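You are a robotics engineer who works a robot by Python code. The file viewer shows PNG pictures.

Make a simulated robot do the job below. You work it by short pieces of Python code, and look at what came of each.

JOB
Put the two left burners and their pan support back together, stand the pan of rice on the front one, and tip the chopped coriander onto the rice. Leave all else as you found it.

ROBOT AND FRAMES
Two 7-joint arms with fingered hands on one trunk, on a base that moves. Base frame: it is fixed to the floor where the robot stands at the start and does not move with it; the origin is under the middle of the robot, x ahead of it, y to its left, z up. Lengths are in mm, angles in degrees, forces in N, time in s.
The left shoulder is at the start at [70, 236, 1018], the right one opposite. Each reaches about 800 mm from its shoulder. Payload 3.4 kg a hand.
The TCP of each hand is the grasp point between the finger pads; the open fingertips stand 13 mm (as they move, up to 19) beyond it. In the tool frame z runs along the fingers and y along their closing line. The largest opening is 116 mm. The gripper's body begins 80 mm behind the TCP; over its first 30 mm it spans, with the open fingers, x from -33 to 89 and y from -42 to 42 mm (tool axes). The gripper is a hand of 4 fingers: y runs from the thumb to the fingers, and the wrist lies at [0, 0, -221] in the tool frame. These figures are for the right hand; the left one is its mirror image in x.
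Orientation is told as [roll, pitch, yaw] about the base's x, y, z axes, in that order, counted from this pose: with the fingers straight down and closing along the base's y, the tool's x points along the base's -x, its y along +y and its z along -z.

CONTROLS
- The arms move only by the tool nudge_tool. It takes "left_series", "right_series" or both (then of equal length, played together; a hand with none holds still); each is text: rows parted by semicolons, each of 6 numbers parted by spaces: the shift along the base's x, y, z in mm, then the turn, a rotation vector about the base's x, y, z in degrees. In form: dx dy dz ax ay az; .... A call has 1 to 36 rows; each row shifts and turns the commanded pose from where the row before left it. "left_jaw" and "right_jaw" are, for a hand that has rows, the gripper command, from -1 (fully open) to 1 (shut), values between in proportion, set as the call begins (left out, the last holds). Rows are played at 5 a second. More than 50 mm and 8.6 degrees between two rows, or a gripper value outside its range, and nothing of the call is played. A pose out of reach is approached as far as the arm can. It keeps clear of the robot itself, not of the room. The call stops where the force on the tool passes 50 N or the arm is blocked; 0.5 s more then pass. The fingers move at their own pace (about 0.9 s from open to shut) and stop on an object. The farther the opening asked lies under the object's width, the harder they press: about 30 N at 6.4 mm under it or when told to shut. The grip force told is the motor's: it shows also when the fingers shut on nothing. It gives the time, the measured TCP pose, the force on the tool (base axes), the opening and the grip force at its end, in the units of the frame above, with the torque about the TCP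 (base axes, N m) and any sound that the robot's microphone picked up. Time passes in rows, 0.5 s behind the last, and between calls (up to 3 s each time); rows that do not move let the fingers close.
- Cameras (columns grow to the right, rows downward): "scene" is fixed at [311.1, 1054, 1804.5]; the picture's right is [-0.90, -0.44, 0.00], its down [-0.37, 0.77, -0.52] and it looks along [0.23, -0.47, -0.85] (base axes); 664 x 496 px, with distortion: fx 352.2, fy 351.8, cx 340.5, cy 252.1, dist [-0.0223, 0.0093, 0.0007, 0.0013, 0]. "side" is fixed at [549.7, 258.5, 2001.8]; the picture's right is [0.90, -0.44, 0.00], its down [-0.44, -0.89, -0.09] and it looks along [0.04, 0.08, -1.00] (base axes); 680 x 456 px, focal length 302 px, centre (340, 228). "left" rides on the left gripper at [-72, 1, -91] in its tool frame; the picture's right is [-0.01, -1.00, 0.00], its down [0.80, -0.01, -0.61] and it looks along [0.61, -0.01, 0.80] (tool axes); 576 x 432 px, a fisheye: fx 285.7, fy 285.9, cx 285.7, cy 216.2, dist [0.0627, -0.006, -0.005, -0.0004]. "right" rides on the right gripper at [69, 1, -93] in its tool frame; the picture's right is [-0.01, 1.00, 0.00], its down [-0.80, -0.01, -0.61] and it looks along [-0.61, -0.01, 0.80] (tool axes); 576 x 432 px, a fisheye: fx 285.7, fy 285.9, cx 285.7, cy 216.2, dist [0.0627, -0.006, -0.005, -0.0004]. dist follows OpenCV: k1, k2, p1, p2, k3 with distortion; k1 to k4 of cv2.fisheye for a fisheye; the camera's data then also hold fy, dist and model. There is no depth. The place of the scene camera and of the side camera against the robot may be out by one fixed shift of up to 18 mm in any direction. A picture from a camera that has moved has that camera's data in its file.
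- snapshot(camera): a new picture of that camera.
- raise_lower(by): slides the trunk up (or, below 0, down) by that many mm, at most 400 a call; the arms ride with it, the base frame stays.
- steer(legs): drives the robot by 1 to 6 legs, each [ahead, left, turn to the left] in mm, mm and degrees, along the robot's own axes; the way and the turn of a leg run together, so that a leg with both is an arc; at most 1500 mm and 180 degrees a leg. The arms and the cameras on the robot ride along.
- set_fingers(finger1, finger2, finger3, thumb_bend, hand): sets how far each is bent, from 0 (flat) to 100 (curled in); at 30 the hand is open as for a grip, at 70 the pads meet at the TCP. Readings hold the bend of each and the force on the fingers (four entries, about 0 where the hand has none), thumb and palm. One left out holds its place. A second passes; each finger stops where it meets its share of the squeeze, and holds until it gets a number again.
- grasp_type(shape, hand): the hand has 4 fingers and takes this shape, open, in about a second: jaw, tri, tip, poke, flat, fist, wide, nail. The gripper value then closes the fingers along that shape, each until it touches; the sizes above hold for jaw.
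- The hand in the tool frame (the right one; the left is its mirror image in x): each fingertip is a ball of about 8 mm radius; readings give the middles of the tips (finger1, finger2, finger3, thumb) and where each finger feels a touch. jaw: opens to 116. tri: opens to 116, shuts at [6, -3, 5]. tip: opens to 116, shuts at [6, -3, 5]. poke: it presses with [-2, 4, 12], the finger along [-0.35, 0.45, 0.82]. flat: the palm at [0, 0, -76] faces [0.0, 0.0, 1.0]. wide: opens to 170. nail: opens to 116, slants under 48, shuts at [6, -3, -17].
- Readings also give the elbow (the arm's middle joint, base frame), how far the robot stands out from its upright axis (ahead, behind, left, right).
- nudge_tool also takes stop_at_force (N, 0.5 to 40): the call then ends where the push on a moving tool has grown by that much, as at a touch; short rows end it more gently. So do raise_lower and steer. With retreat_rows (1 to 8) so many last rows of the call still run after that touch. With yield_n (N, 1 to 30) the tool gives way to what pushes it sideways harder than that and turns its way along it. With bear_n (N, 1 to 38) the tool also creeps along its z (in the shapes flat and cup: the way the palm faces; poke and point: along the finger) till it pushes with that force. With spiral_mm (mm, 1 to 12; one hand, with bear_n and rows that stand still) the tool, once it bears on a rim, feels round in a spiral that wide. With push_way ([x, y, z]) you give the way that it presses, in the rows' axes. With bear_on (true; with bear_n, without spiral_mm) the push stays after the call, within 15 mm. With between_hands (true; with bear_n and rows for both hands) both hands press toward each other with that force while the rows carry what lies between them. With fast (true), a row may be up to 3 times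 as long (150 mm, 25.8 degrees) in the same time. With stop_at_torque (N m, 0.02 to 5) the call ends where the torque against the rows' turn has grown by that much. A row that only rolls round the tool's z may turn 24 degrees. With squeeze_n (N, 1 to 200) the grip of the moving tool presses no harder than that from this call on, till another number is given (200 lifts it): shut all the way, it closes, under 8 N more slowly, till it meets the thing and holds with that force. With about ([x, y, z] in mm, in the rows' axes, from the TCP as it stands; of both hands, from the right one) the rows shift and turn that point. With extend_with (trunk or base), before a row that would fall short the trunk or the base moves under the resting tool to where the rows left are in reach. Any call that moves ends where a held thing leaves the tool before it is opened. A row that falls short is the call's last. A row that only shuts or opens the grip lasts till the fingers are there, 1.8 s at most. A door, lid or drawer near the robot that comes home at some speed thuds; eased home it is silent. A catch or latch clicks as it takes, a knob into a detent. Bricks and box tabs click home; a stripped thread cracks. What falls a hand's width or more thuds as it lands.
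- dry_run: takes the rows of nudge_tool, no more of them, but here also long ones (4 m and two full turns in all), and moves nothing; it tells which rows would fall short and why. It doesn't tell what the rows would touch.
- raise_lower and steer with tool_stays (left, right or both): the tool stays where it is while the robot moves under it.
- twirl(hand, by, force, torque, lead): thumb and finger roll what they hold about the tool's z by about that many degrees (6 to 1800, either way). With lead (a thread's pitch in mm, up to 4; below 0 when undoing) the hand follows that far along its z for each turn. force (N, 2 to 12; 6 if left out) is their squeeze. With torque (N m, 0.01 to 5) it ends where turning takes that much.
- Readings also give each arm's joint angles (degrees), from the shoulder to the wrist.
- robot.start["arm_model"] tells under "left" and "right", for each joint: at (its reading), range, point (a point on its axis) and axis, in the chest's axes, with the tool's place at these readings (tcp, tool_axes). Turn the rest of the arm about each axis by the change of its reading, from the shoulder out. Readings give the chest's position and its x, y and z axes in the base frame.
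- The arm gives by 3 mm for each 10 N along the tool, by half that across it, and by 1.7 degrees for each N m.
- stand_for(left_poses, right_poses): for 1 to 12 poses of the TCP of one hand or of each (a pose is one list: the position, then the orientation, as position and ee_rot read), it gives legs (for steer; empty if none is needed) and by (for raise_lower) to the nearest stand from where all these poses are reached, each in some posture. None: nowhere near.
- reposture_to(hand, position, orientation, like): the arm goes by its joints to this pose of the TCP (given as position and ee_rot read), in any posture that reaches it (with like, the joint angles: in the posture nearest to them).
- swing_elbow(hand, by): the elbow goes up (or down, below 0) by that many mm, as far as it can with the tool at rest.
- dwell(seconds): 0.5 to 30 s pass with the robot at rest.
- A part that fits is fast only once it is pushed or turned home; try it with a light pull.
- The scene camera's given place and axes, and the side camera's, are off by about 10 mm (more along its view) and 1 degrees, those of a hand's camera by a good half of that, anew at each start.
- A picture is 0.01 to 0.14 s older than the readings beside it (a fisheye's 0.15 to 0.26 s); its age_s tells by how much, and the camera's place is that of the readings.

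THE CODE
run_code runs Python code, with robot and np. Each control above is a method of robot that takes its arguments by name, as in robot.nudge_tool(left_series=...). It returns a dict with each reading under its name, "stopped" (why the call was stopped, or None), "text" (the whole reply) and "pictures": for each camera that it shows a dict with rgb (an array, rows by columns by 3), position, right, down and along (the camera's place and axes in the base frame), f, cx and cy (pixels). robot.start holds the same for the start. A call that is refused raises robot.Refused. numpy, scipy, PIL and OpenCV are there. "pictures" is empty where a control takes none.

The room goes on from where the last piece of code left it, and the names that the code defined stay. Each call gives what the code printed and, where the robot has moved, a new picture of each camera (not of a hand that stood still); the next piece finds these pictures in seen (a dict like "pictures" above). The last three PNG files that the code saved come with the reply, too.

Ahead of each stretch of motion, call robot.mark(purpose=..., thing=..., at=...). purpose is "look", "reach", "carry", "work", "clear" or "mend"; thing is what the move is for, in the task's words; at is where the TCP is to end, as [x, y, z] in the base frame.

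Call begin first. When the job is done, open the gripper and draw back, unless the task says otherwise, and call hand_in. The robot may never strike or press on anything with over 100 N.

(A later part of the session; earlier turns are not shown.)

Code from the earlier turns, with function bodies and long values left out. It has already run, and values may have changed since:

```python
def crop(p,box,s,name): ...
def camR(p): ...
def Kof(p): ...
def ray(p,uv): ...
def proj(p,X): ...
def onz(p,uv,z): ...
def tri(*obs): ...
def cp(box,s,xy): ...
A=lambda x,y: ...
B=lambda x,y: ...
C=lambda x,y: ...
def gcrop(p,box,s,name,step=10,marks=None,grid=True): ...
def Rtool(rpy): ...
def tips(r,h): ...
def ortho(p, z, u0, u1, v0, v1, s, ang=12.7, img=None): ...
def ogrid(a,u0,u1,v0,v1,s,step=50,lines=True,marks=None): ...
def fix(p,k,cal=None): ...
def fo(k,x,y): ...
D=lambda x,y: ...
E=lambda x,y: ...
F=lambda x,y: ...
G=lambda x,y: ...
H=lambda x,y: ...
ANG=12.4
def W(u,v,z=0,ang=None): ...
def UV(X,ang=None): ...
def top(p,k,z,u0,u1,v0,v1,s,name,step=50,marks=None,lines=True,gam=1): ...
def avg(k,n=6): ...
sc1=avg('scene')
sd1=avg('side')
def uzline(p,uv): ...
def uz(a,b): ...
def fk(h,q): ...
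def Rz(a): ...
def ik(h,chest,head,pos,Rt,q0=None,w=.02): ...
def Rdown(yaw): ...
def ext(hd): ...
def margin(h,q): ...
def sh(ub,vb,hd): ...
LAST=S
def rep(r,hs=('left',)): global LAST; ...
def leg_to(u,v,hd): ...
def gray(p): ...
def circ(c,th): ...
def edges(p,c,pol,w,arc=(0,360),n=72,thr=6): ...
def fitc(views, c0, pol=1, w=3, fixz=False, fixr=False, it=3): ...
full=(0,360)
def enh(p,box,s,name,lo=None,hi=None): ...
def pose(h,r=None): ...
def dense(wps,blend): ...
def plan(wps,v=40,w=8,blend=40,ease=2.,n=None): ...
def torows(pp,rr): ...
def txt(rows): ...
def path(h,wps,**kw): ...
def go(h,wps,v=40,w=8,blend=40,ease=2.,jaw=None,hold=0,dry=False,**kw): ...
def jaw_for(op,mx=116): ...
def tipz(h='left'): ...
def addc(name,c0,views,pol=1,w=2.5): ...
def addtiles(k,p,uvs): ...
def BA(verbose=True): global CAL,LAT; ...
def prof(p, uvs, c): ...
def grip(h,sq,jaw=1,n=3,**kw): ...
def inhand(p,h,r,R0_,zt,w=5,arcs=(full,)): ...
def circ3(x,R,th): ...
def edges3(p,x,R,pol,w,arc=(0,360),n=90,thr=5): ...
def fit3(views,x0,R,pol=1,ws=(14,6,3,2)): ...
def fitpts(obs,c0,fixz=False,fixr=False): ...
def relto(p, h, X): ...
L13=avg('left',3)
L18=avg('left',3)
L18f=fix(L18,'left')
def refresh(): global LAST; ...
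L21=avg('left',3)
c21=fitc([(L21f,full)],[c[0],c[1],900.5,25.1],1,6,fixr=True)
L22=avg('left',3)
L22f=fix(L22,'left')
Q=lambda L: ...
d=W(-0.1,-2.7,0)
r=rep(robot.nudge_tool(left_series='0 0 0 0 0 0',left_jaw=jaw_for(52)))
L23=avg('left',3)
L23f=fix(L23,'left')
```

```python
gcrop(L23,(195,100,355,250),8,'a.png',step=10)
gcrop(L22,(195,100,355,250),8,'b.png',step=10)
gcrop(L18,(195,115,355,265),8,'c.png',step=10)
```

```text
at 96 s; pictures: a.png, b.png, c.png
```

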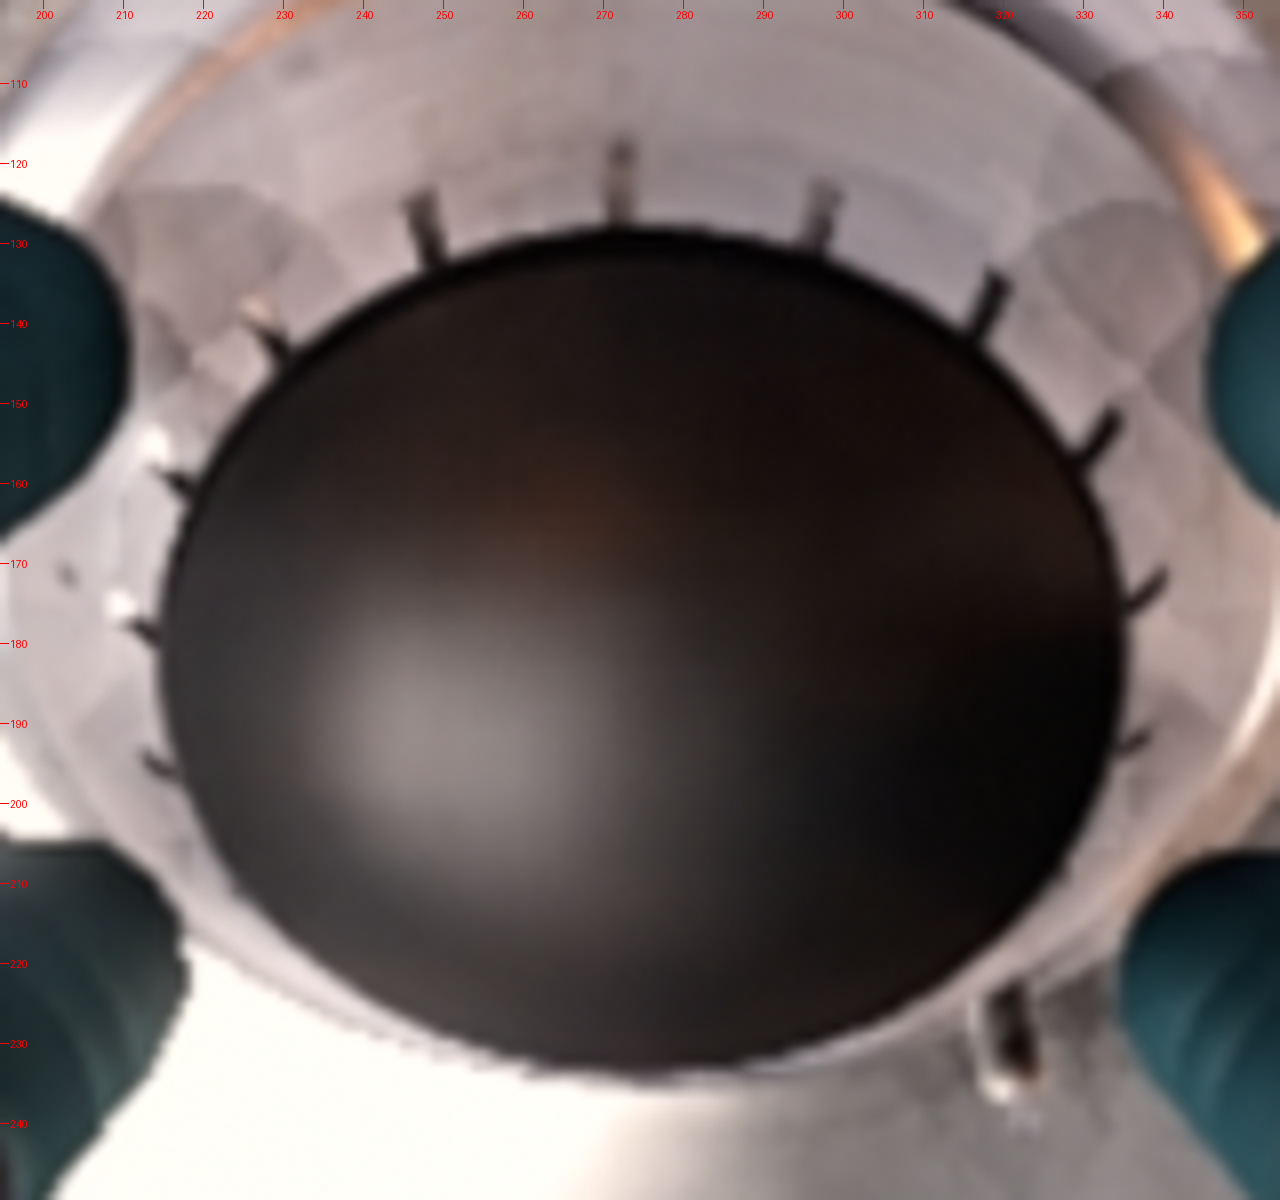

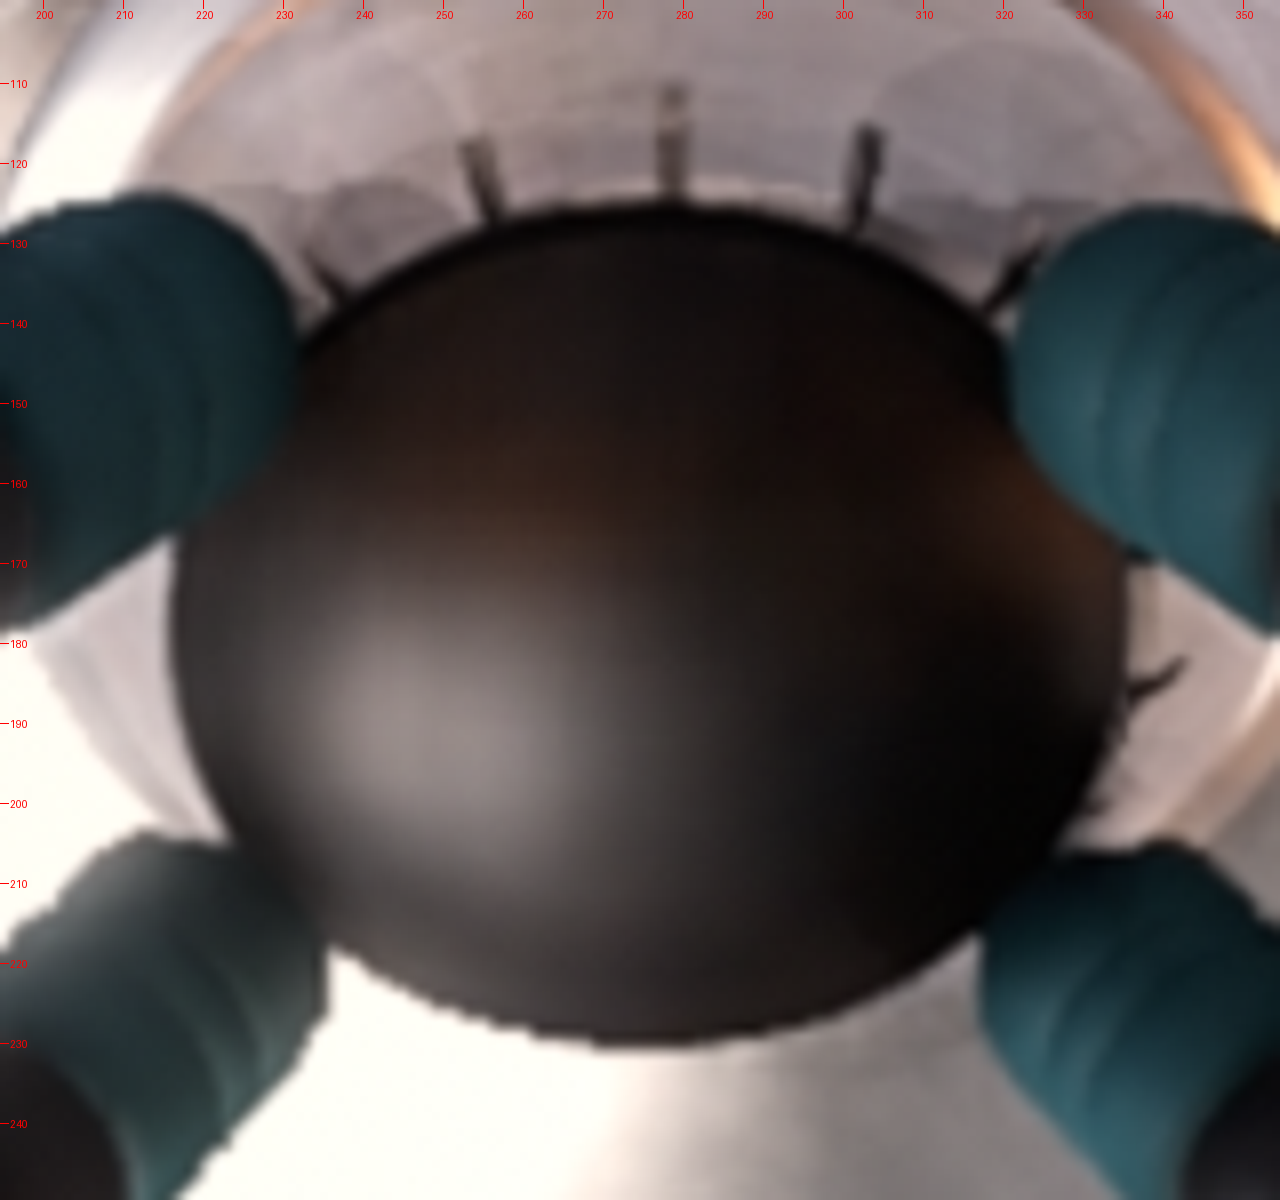

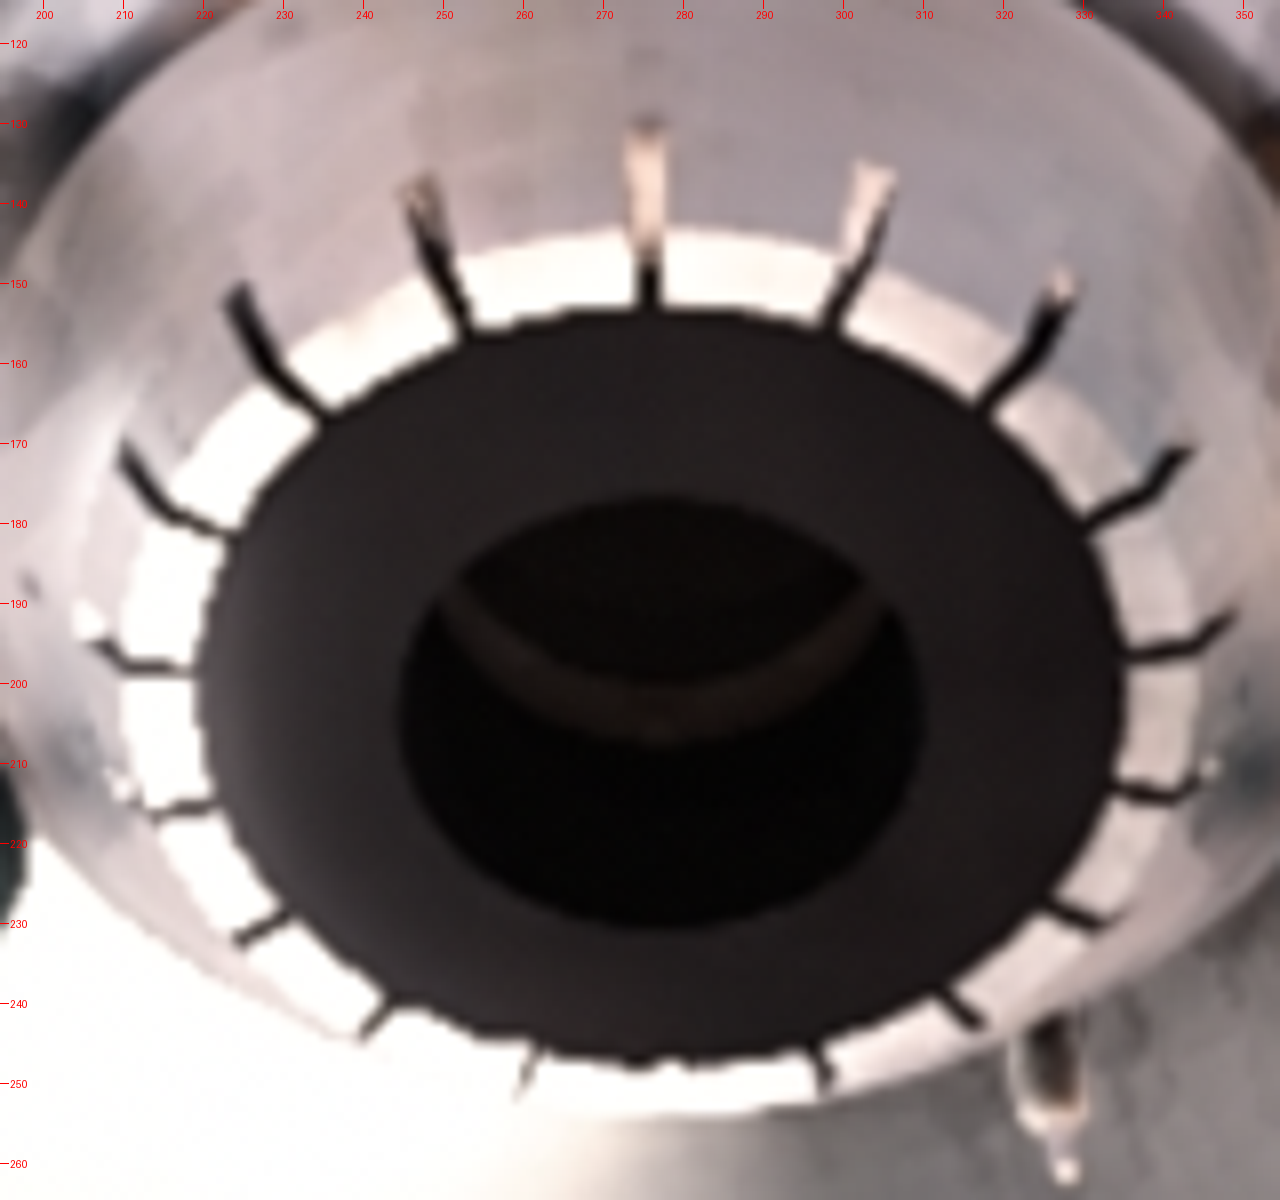

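```python
top(sc1,'scene',944,540,1120,920,1240,2,'a.png',step=20,lines=False)
top(sd1,'side',944,540,920,920,1260,3,'b.png',step=20,lines=False)
top(sc1,'scene',938,560,1120,40,400,2,'c.png',step=20,lines=False)
```

```text
at 96 s; pictures: a.png, b.png, c.png
```

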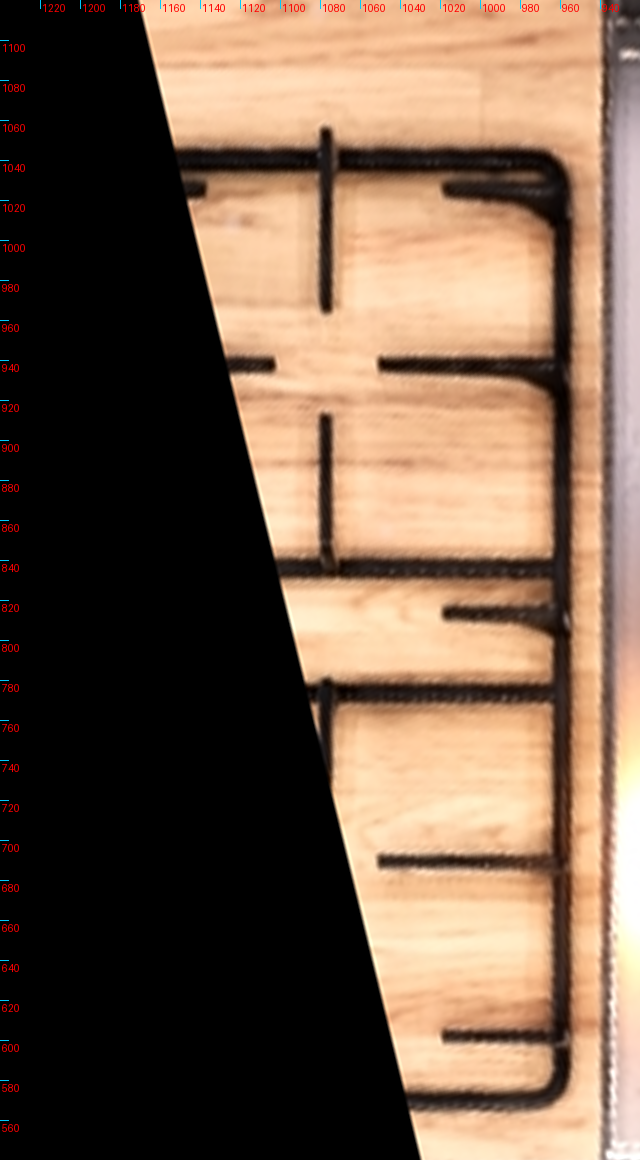

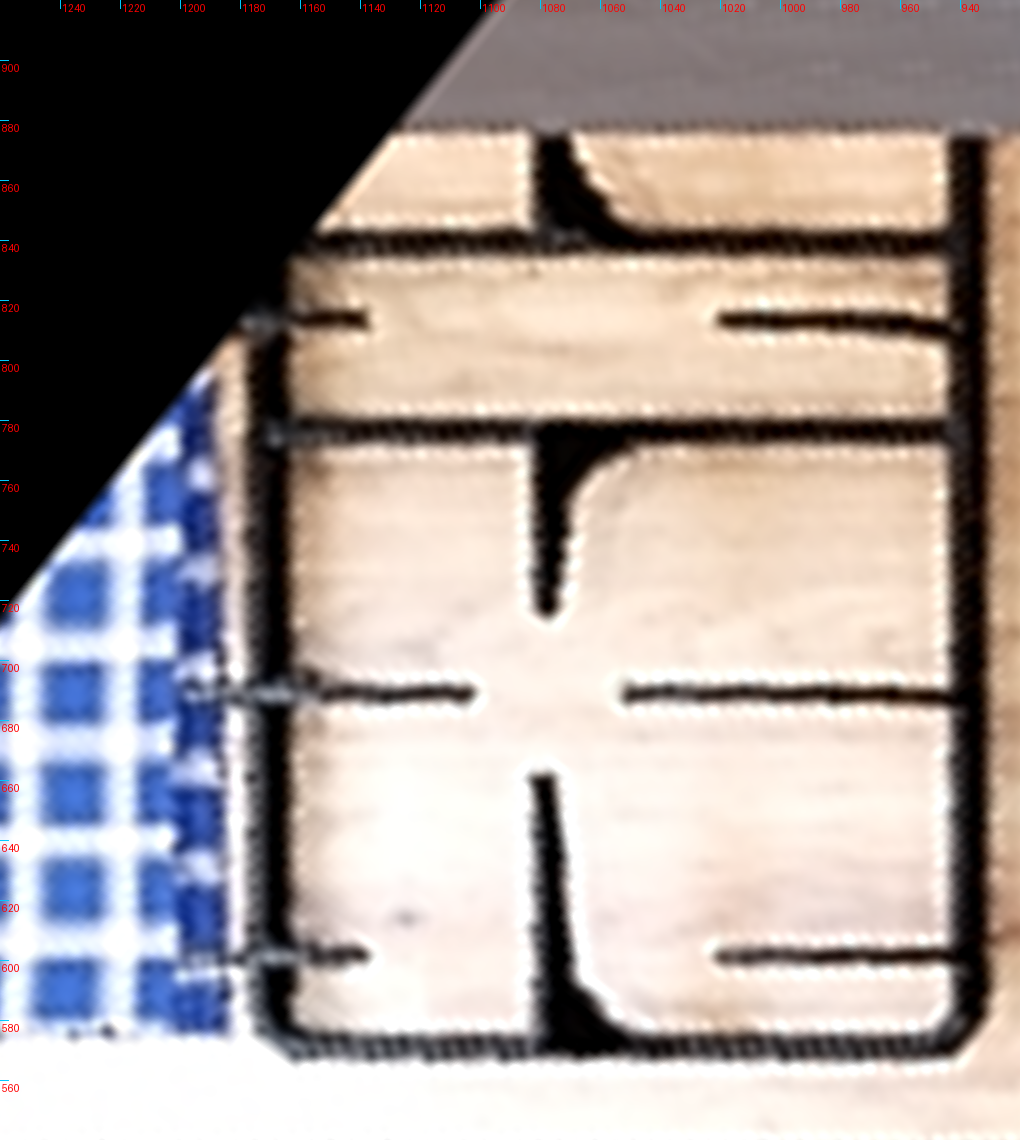

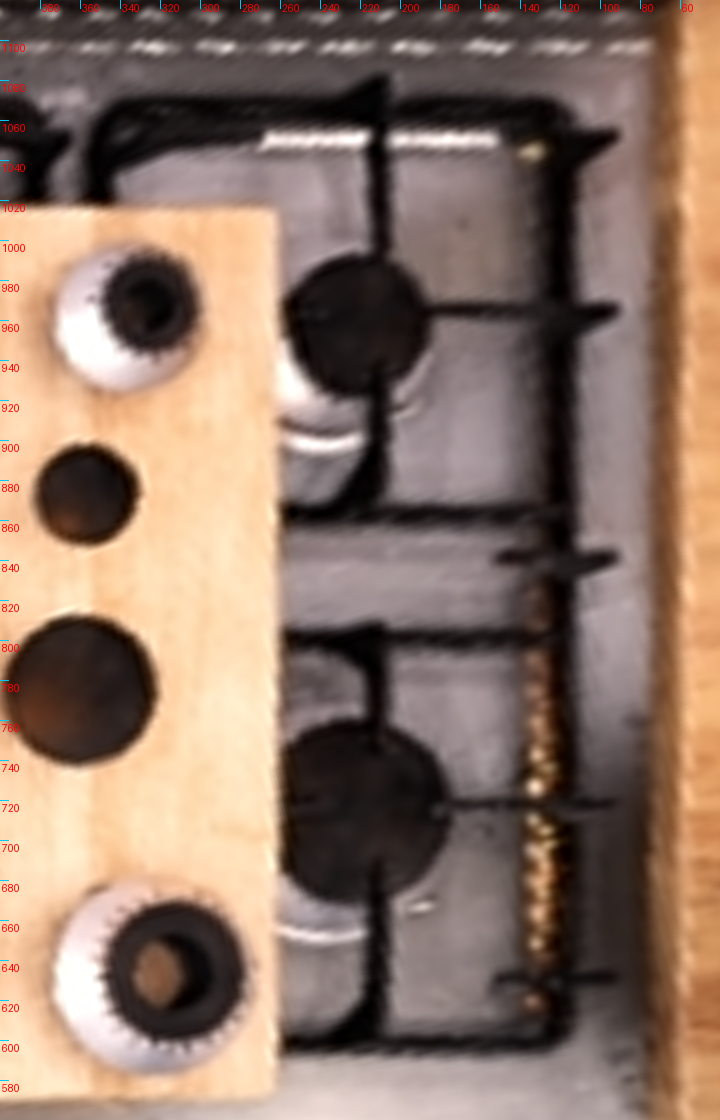

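```python
top(sc1,'scene',900,540,1140,580,1240,2,'a.png',step=20,lines=False,gam=1.6)
top(sd1,'side',903,540,920,40,1260,1.25,'b.png',step=20,lines=False,gam=1.6)
gcrop(L13,(0,0,576,432),2.5,'c.png',step=20)
```

```text
at 96 s; pictures: a.png, b.png, c.png
```

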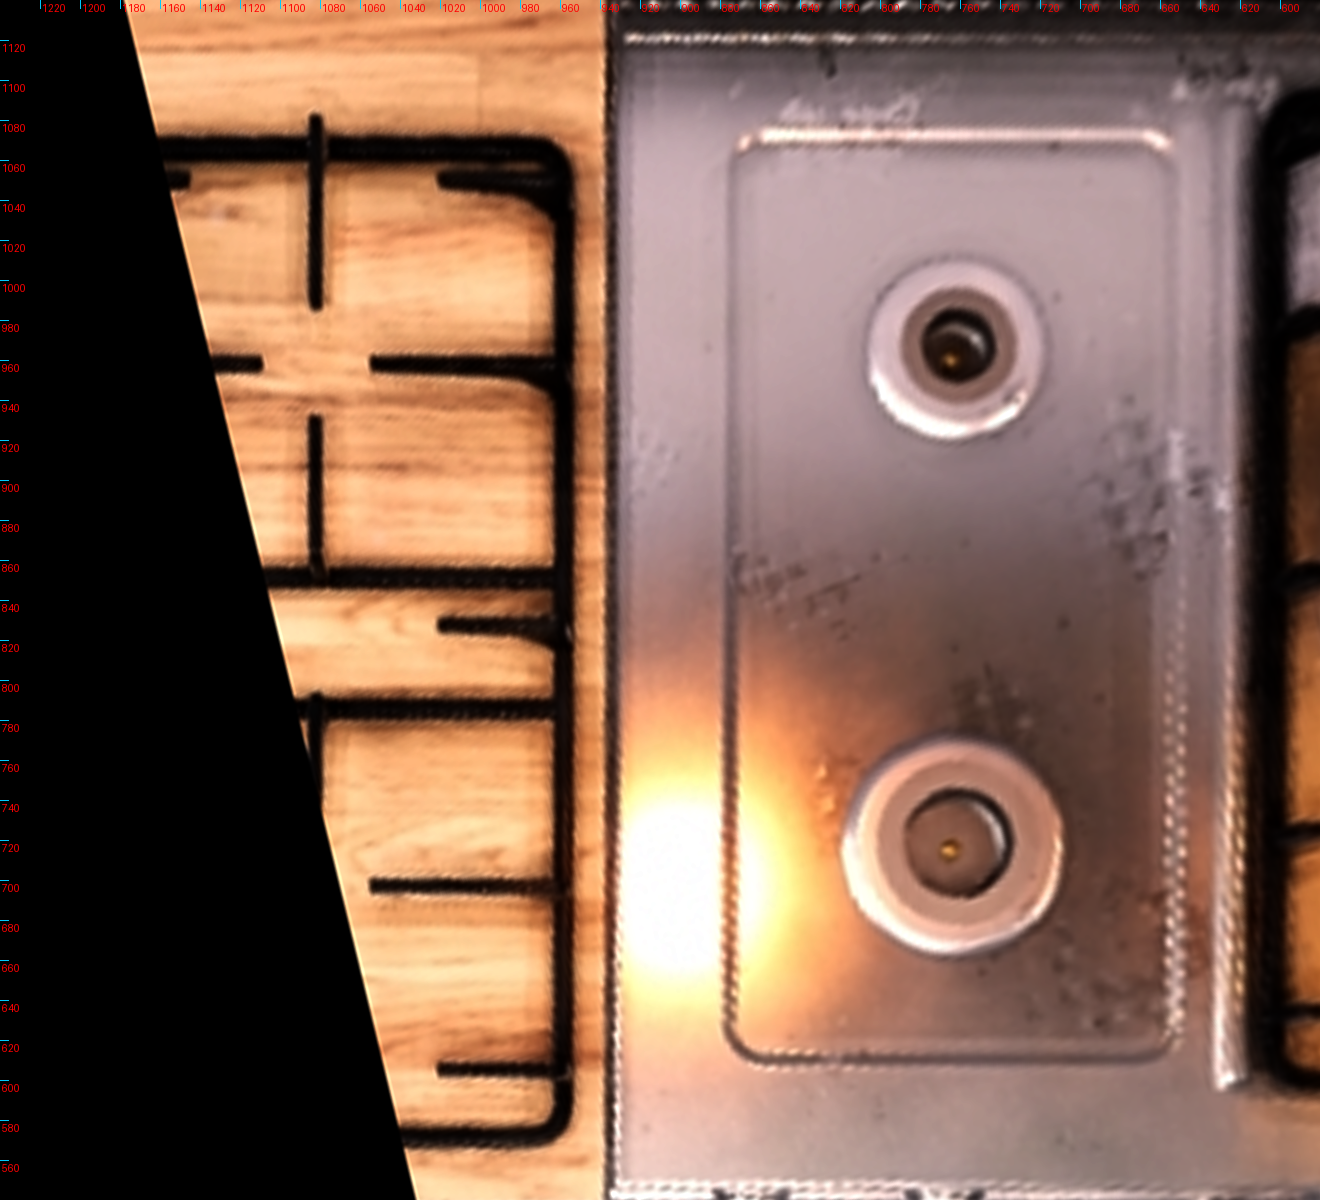

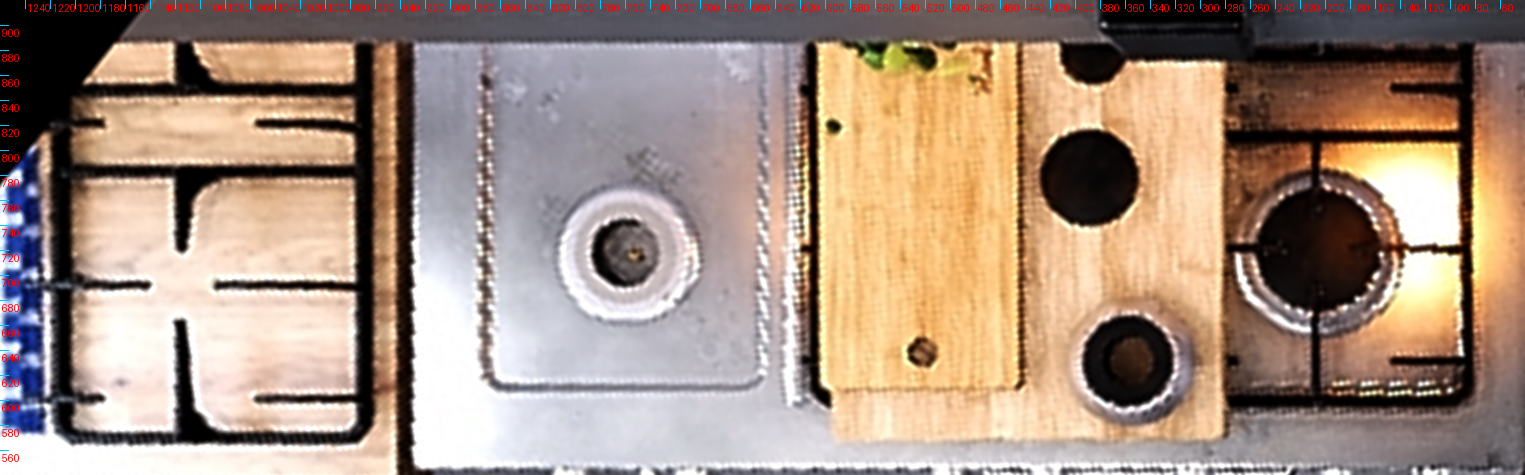

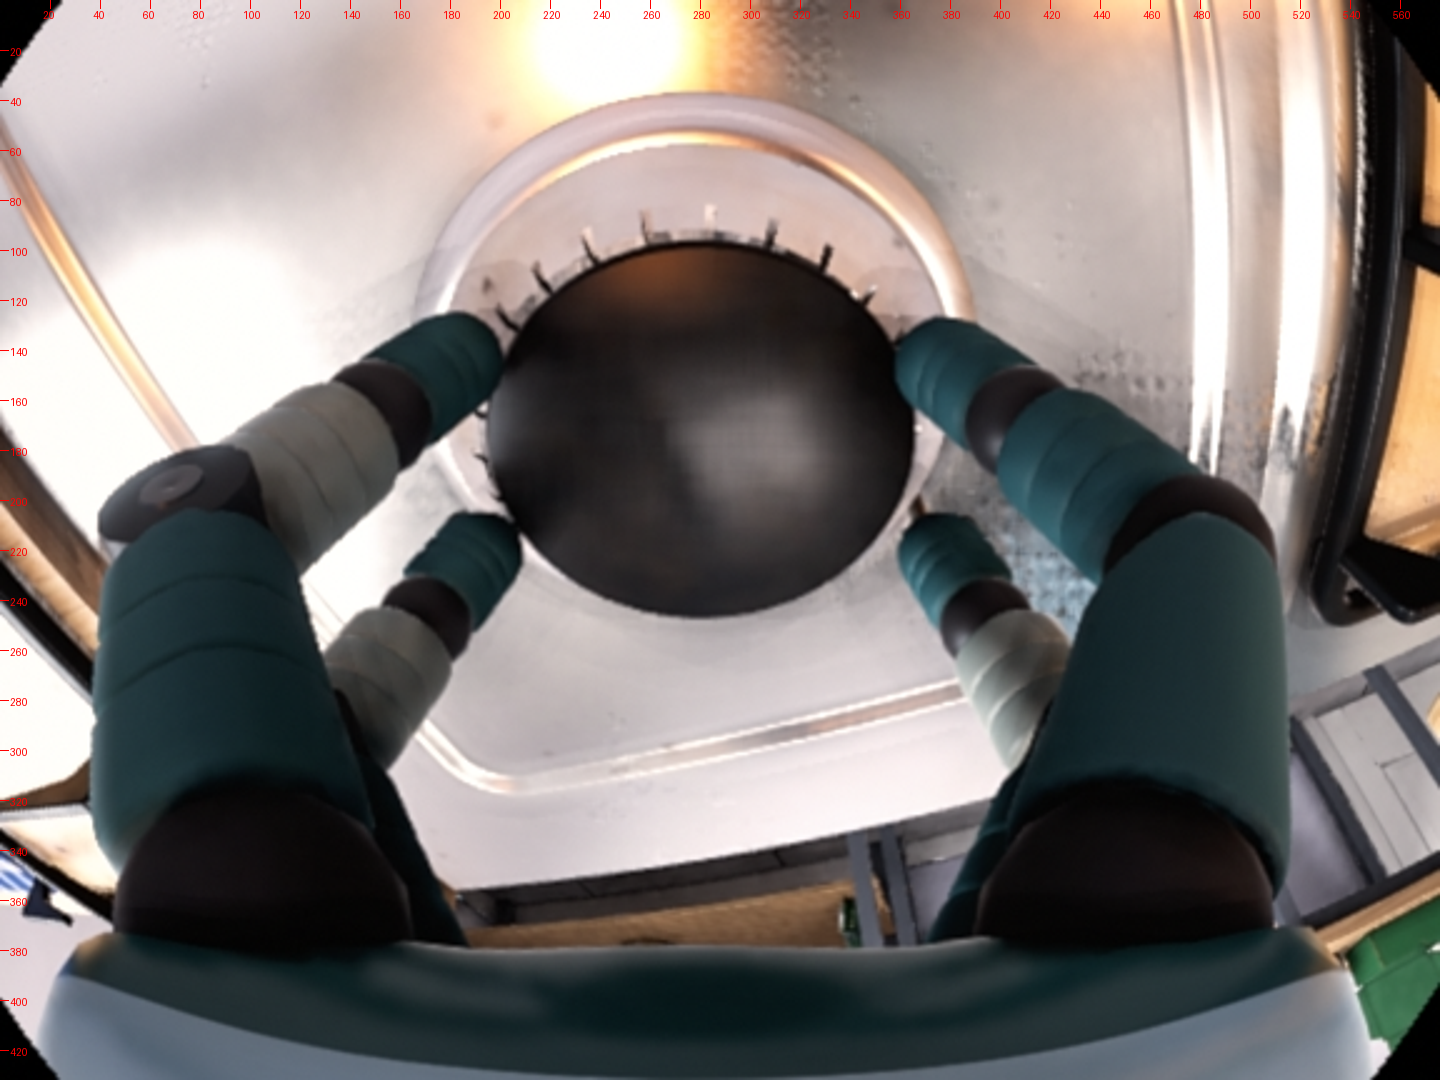

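```python
for n,t,yaw in [('pick',(814,1078,921),90),('place',(844,761.5,913),90)]:
    q,e,er,pts=ik('left',W(207,820,1205),ANG-49.6,W(*t),Rdown(yaw),LAST['left_joint angles']); print(n,q.round(0),round(e,1),UV(pts[3]))
robot.mark(purpose='reach',thing='pan support',at=W(813.7,1077.5,921).tolist())
r=go('left',[(968,762,975,10),(813.7,727.5,1015,90)],blend=35,jaw=jaw_for(92))
L24=avg('left',3)
r=rep(robot.steer(legs=[leg_to(206,820.5,-49.6)]),('left','right'))
L25=avg('left',3); gcrop(L25,(0,0,576,432),2.5,'a.png',step=20); gcrop(L24,(0,0,576,432),2.5,'b.png',step=20)
```

```text
pick [ 54. 123. -86.  99. -74.  62.  22.] 0.0 [ 553.3 1156.2 1279.9]
place [ 64.  75. -72.  90. -96.  84.  64.] 0.0 [ 685.2 1019.2 1171.7]
t 98.9 stopped: None | base [100.1, 503.7, -37.2] chest [ 208.   472.3 1209.1]
  left uvz [ 812.8  726.7 1015.6] rot [ 0.3 -0.2 90.1] F [-0.3 -0.8  0.1] M [-0.0, -0.02, -0.03] open 90.2 grip 0.0 
    q [66.2, 128.2, -76.6, 101.1, -76.8, 82.1, 23.6] elbow [ 522.9  820.7 1273.6] ff [0.1, 0.0, 0.0, 0.0, 0.0, 0.1]
  > left joints allow a turn about the tool's z of: [190.0, -150.0]
t 101.7 stopped: None | base [23.8, 855.7, -37.3] chest [ 206.6  828.9 1209.2]
  left uvz [ 809.5 1085.7 1013.9] rot [ 0.4 -0.1 90.2] F [ 0.1  0.6 -0.2] M [0.0, 0.02, 0.0] open 90.2 grip 0.1 
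    q [66.3, 128.2, -76.6, 101.0, -76.7, 82.2, 23.5] elbow [ 521.  1179.3 1274.2] ff [0.1, 0.0, 0.0, 0.0, 0.1, 0.0]
  right uvz [ 379.1  310.3 1140.4] rot [ -0.2   0.  -49.5] F [ 0.4  0.3 -0.3] M [0.01, -0.0, -0.03] open 115.8 grip 0.1 
    q [135.9, 33.7, -128.8, 85.4, -52.6, 85.5, 127.1] elbow [  87.   396.6 1369.4] ff [0.1, 0.1, 0.0, 0.1, 0.0, 0.1]
at 102 s; pictures: scene, right, left, side, a.png, b.png
```

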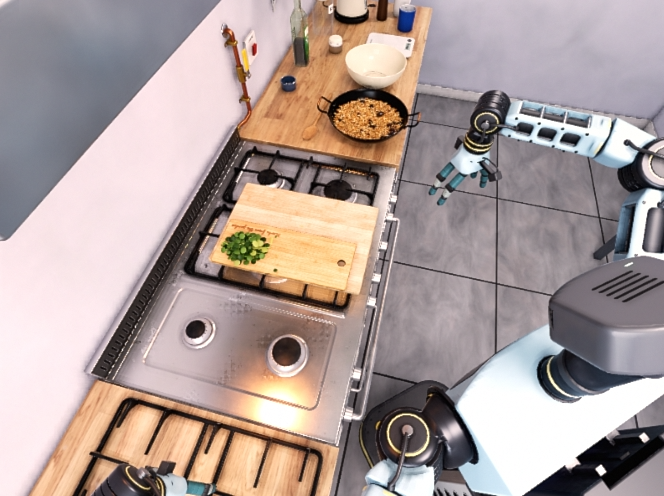

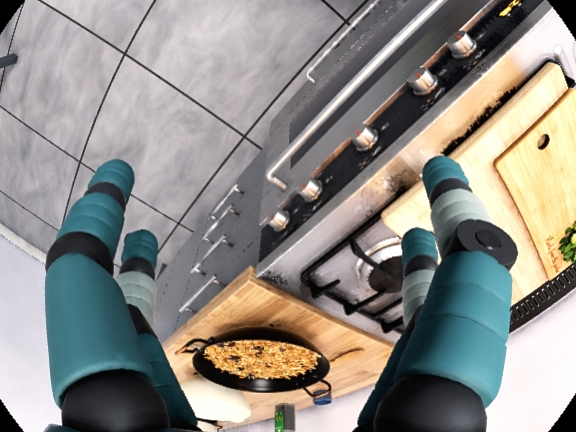

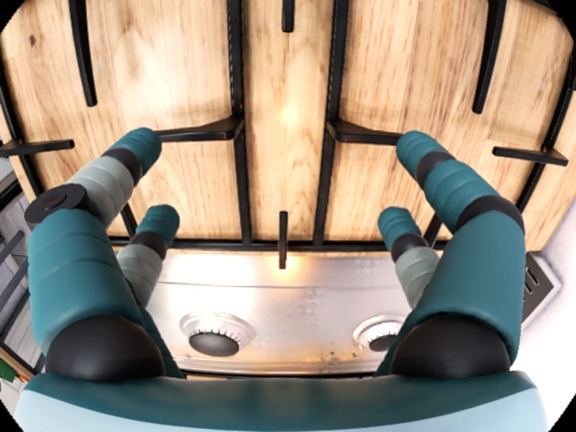

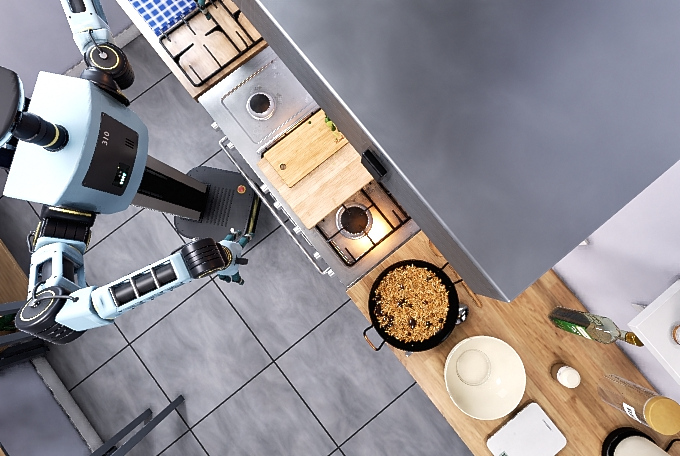

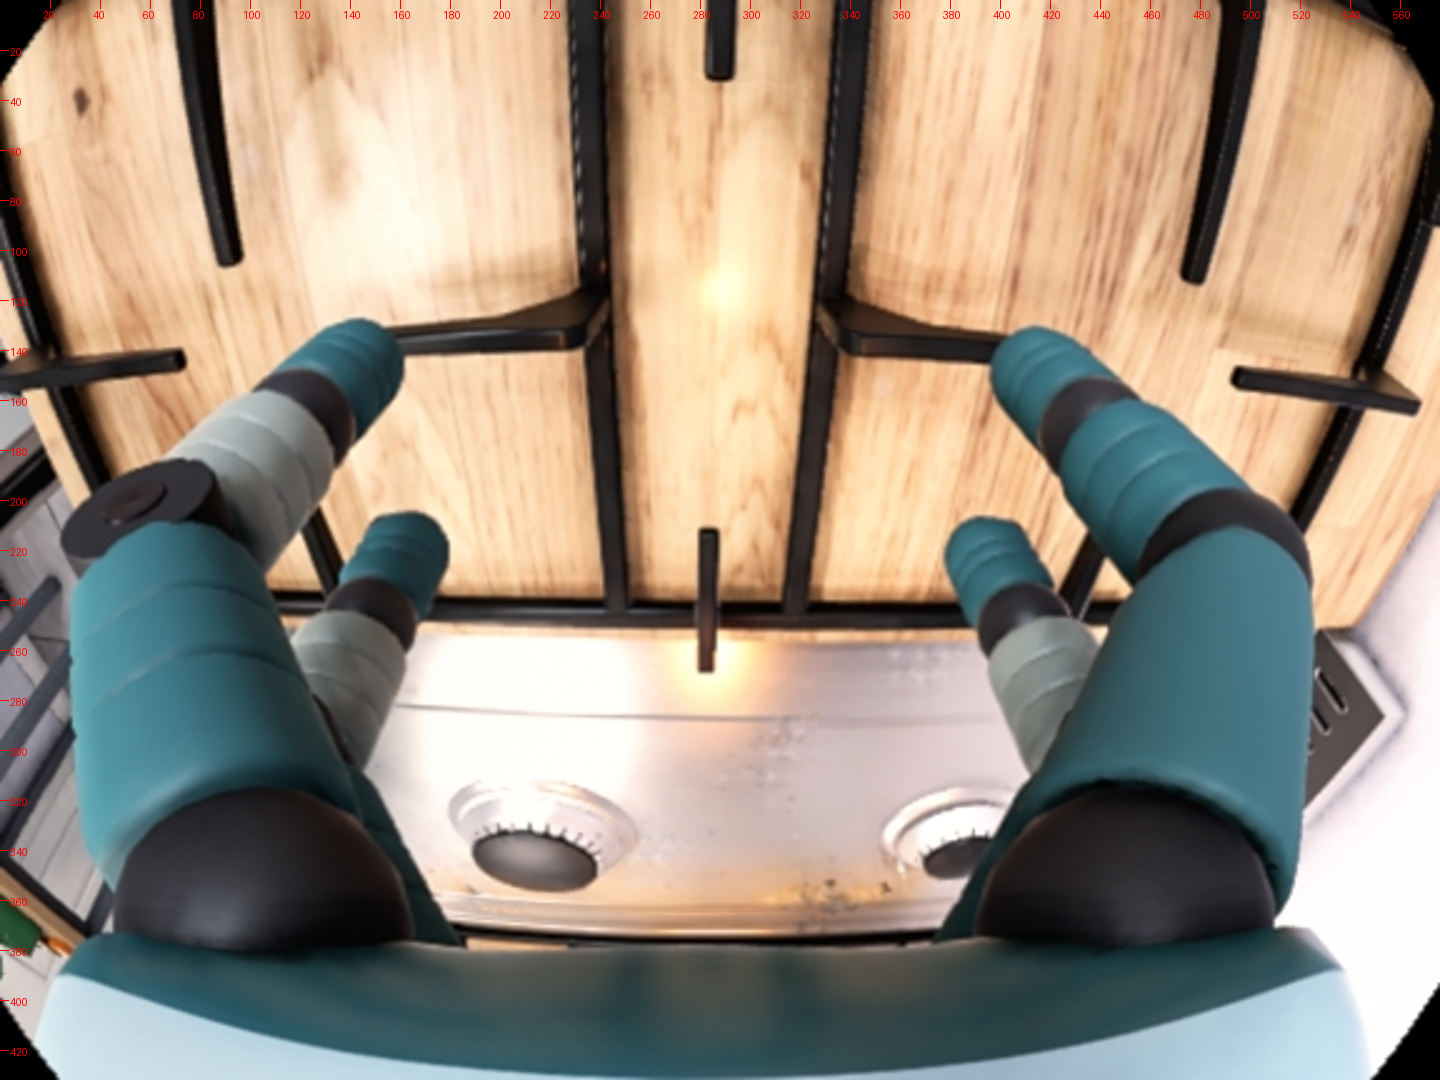

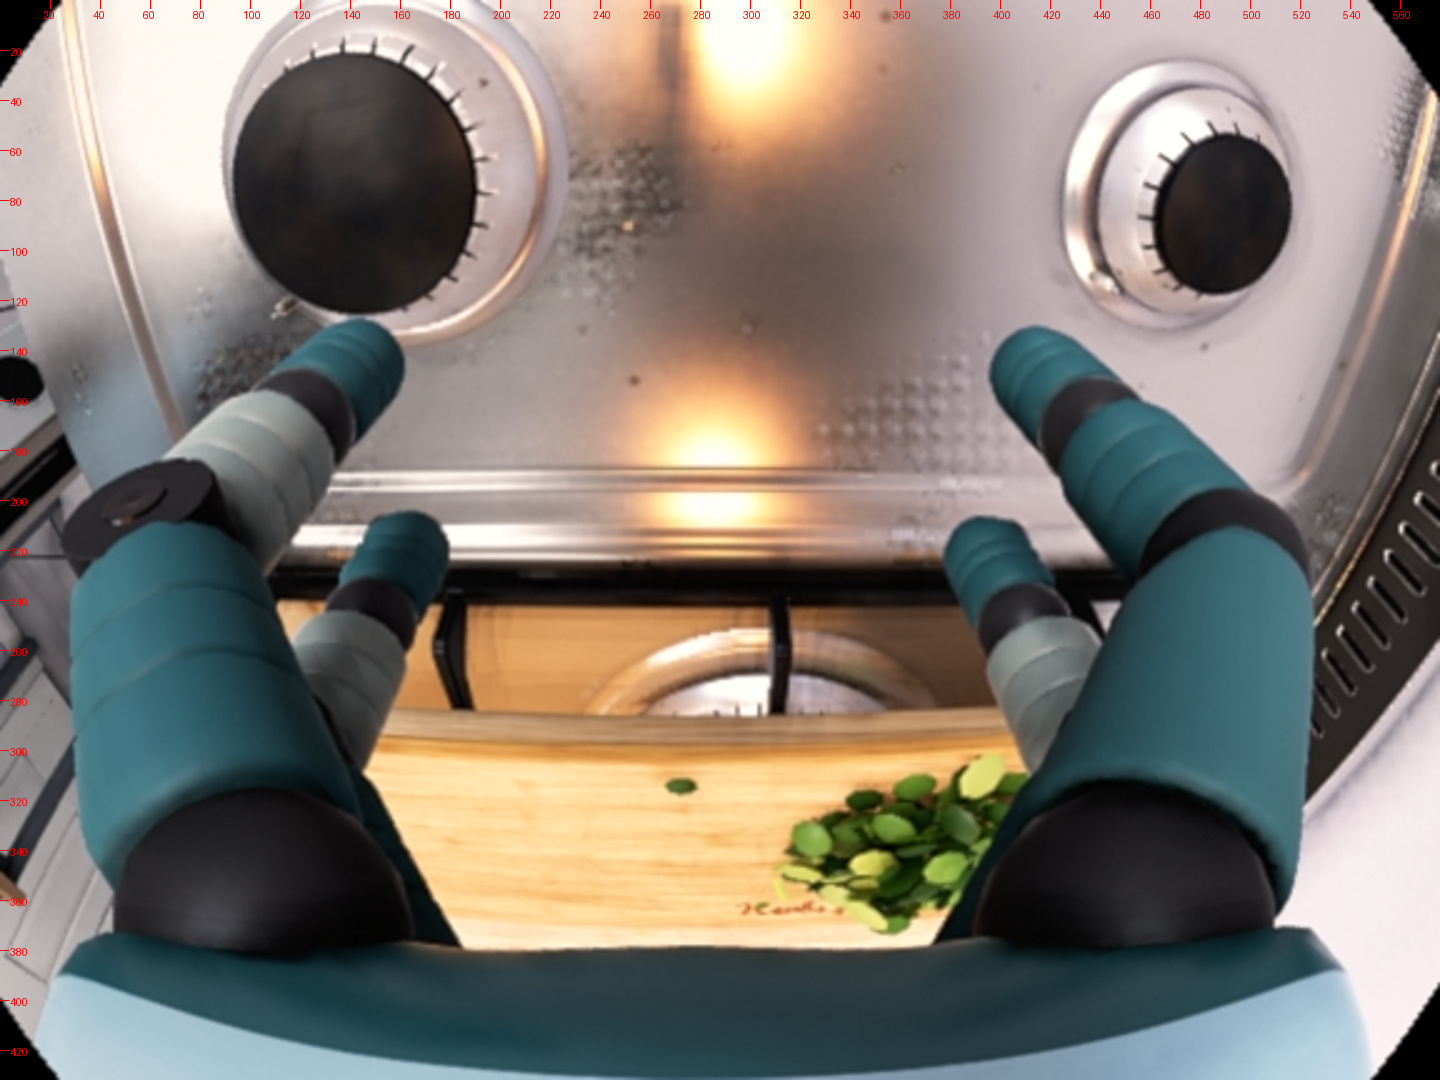

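```python
L24f=fix(L24,'left'); L25f=fix(L25,'left'); sc6=avg('scene'); sd6=avg('side')
print('front cap',fit3([(L24f,full),(L25f,full),(fix(sc6,'scene'),full),(fix(sd6,'side'),full)],[719,760.5,919,0,0],36.8,ws=(4,3,2)))
print('front cap L24',fit3([(L24f,full)],[719,760.5,919,0,0],36.8,ws=(6,3,2)),'rear',fit3([(L24f,full)],[968.6,762,918,0,0],25.3,ws=(6,3,2)))
top(L25,'left',944,560,1070,930,1210,2.4,'a.png',step=20,lines=False)
top(L25,'left',917,740,890,940,1200,5,'b.png',step=10,lines=False,gam=.6)
enh(L25,(170,300,410,370),6,'c.png',0,255)
```

```text
front cap (array([717.7, 761.4, 916.9,  -2.3,   1. ]), np.float64(0.28), [86, 90, 90, 90])
front cap L24 (array([718.2, 761.6, 918.2,  -0.5,   1.6]), np.float64(0.1), [88]) rear (array([969.3, 765.5, 915.2,   0.2,  -4.7]), np.float64(0.1), [90])
at 102 s; pictures: a.png, b.png, c.png
```

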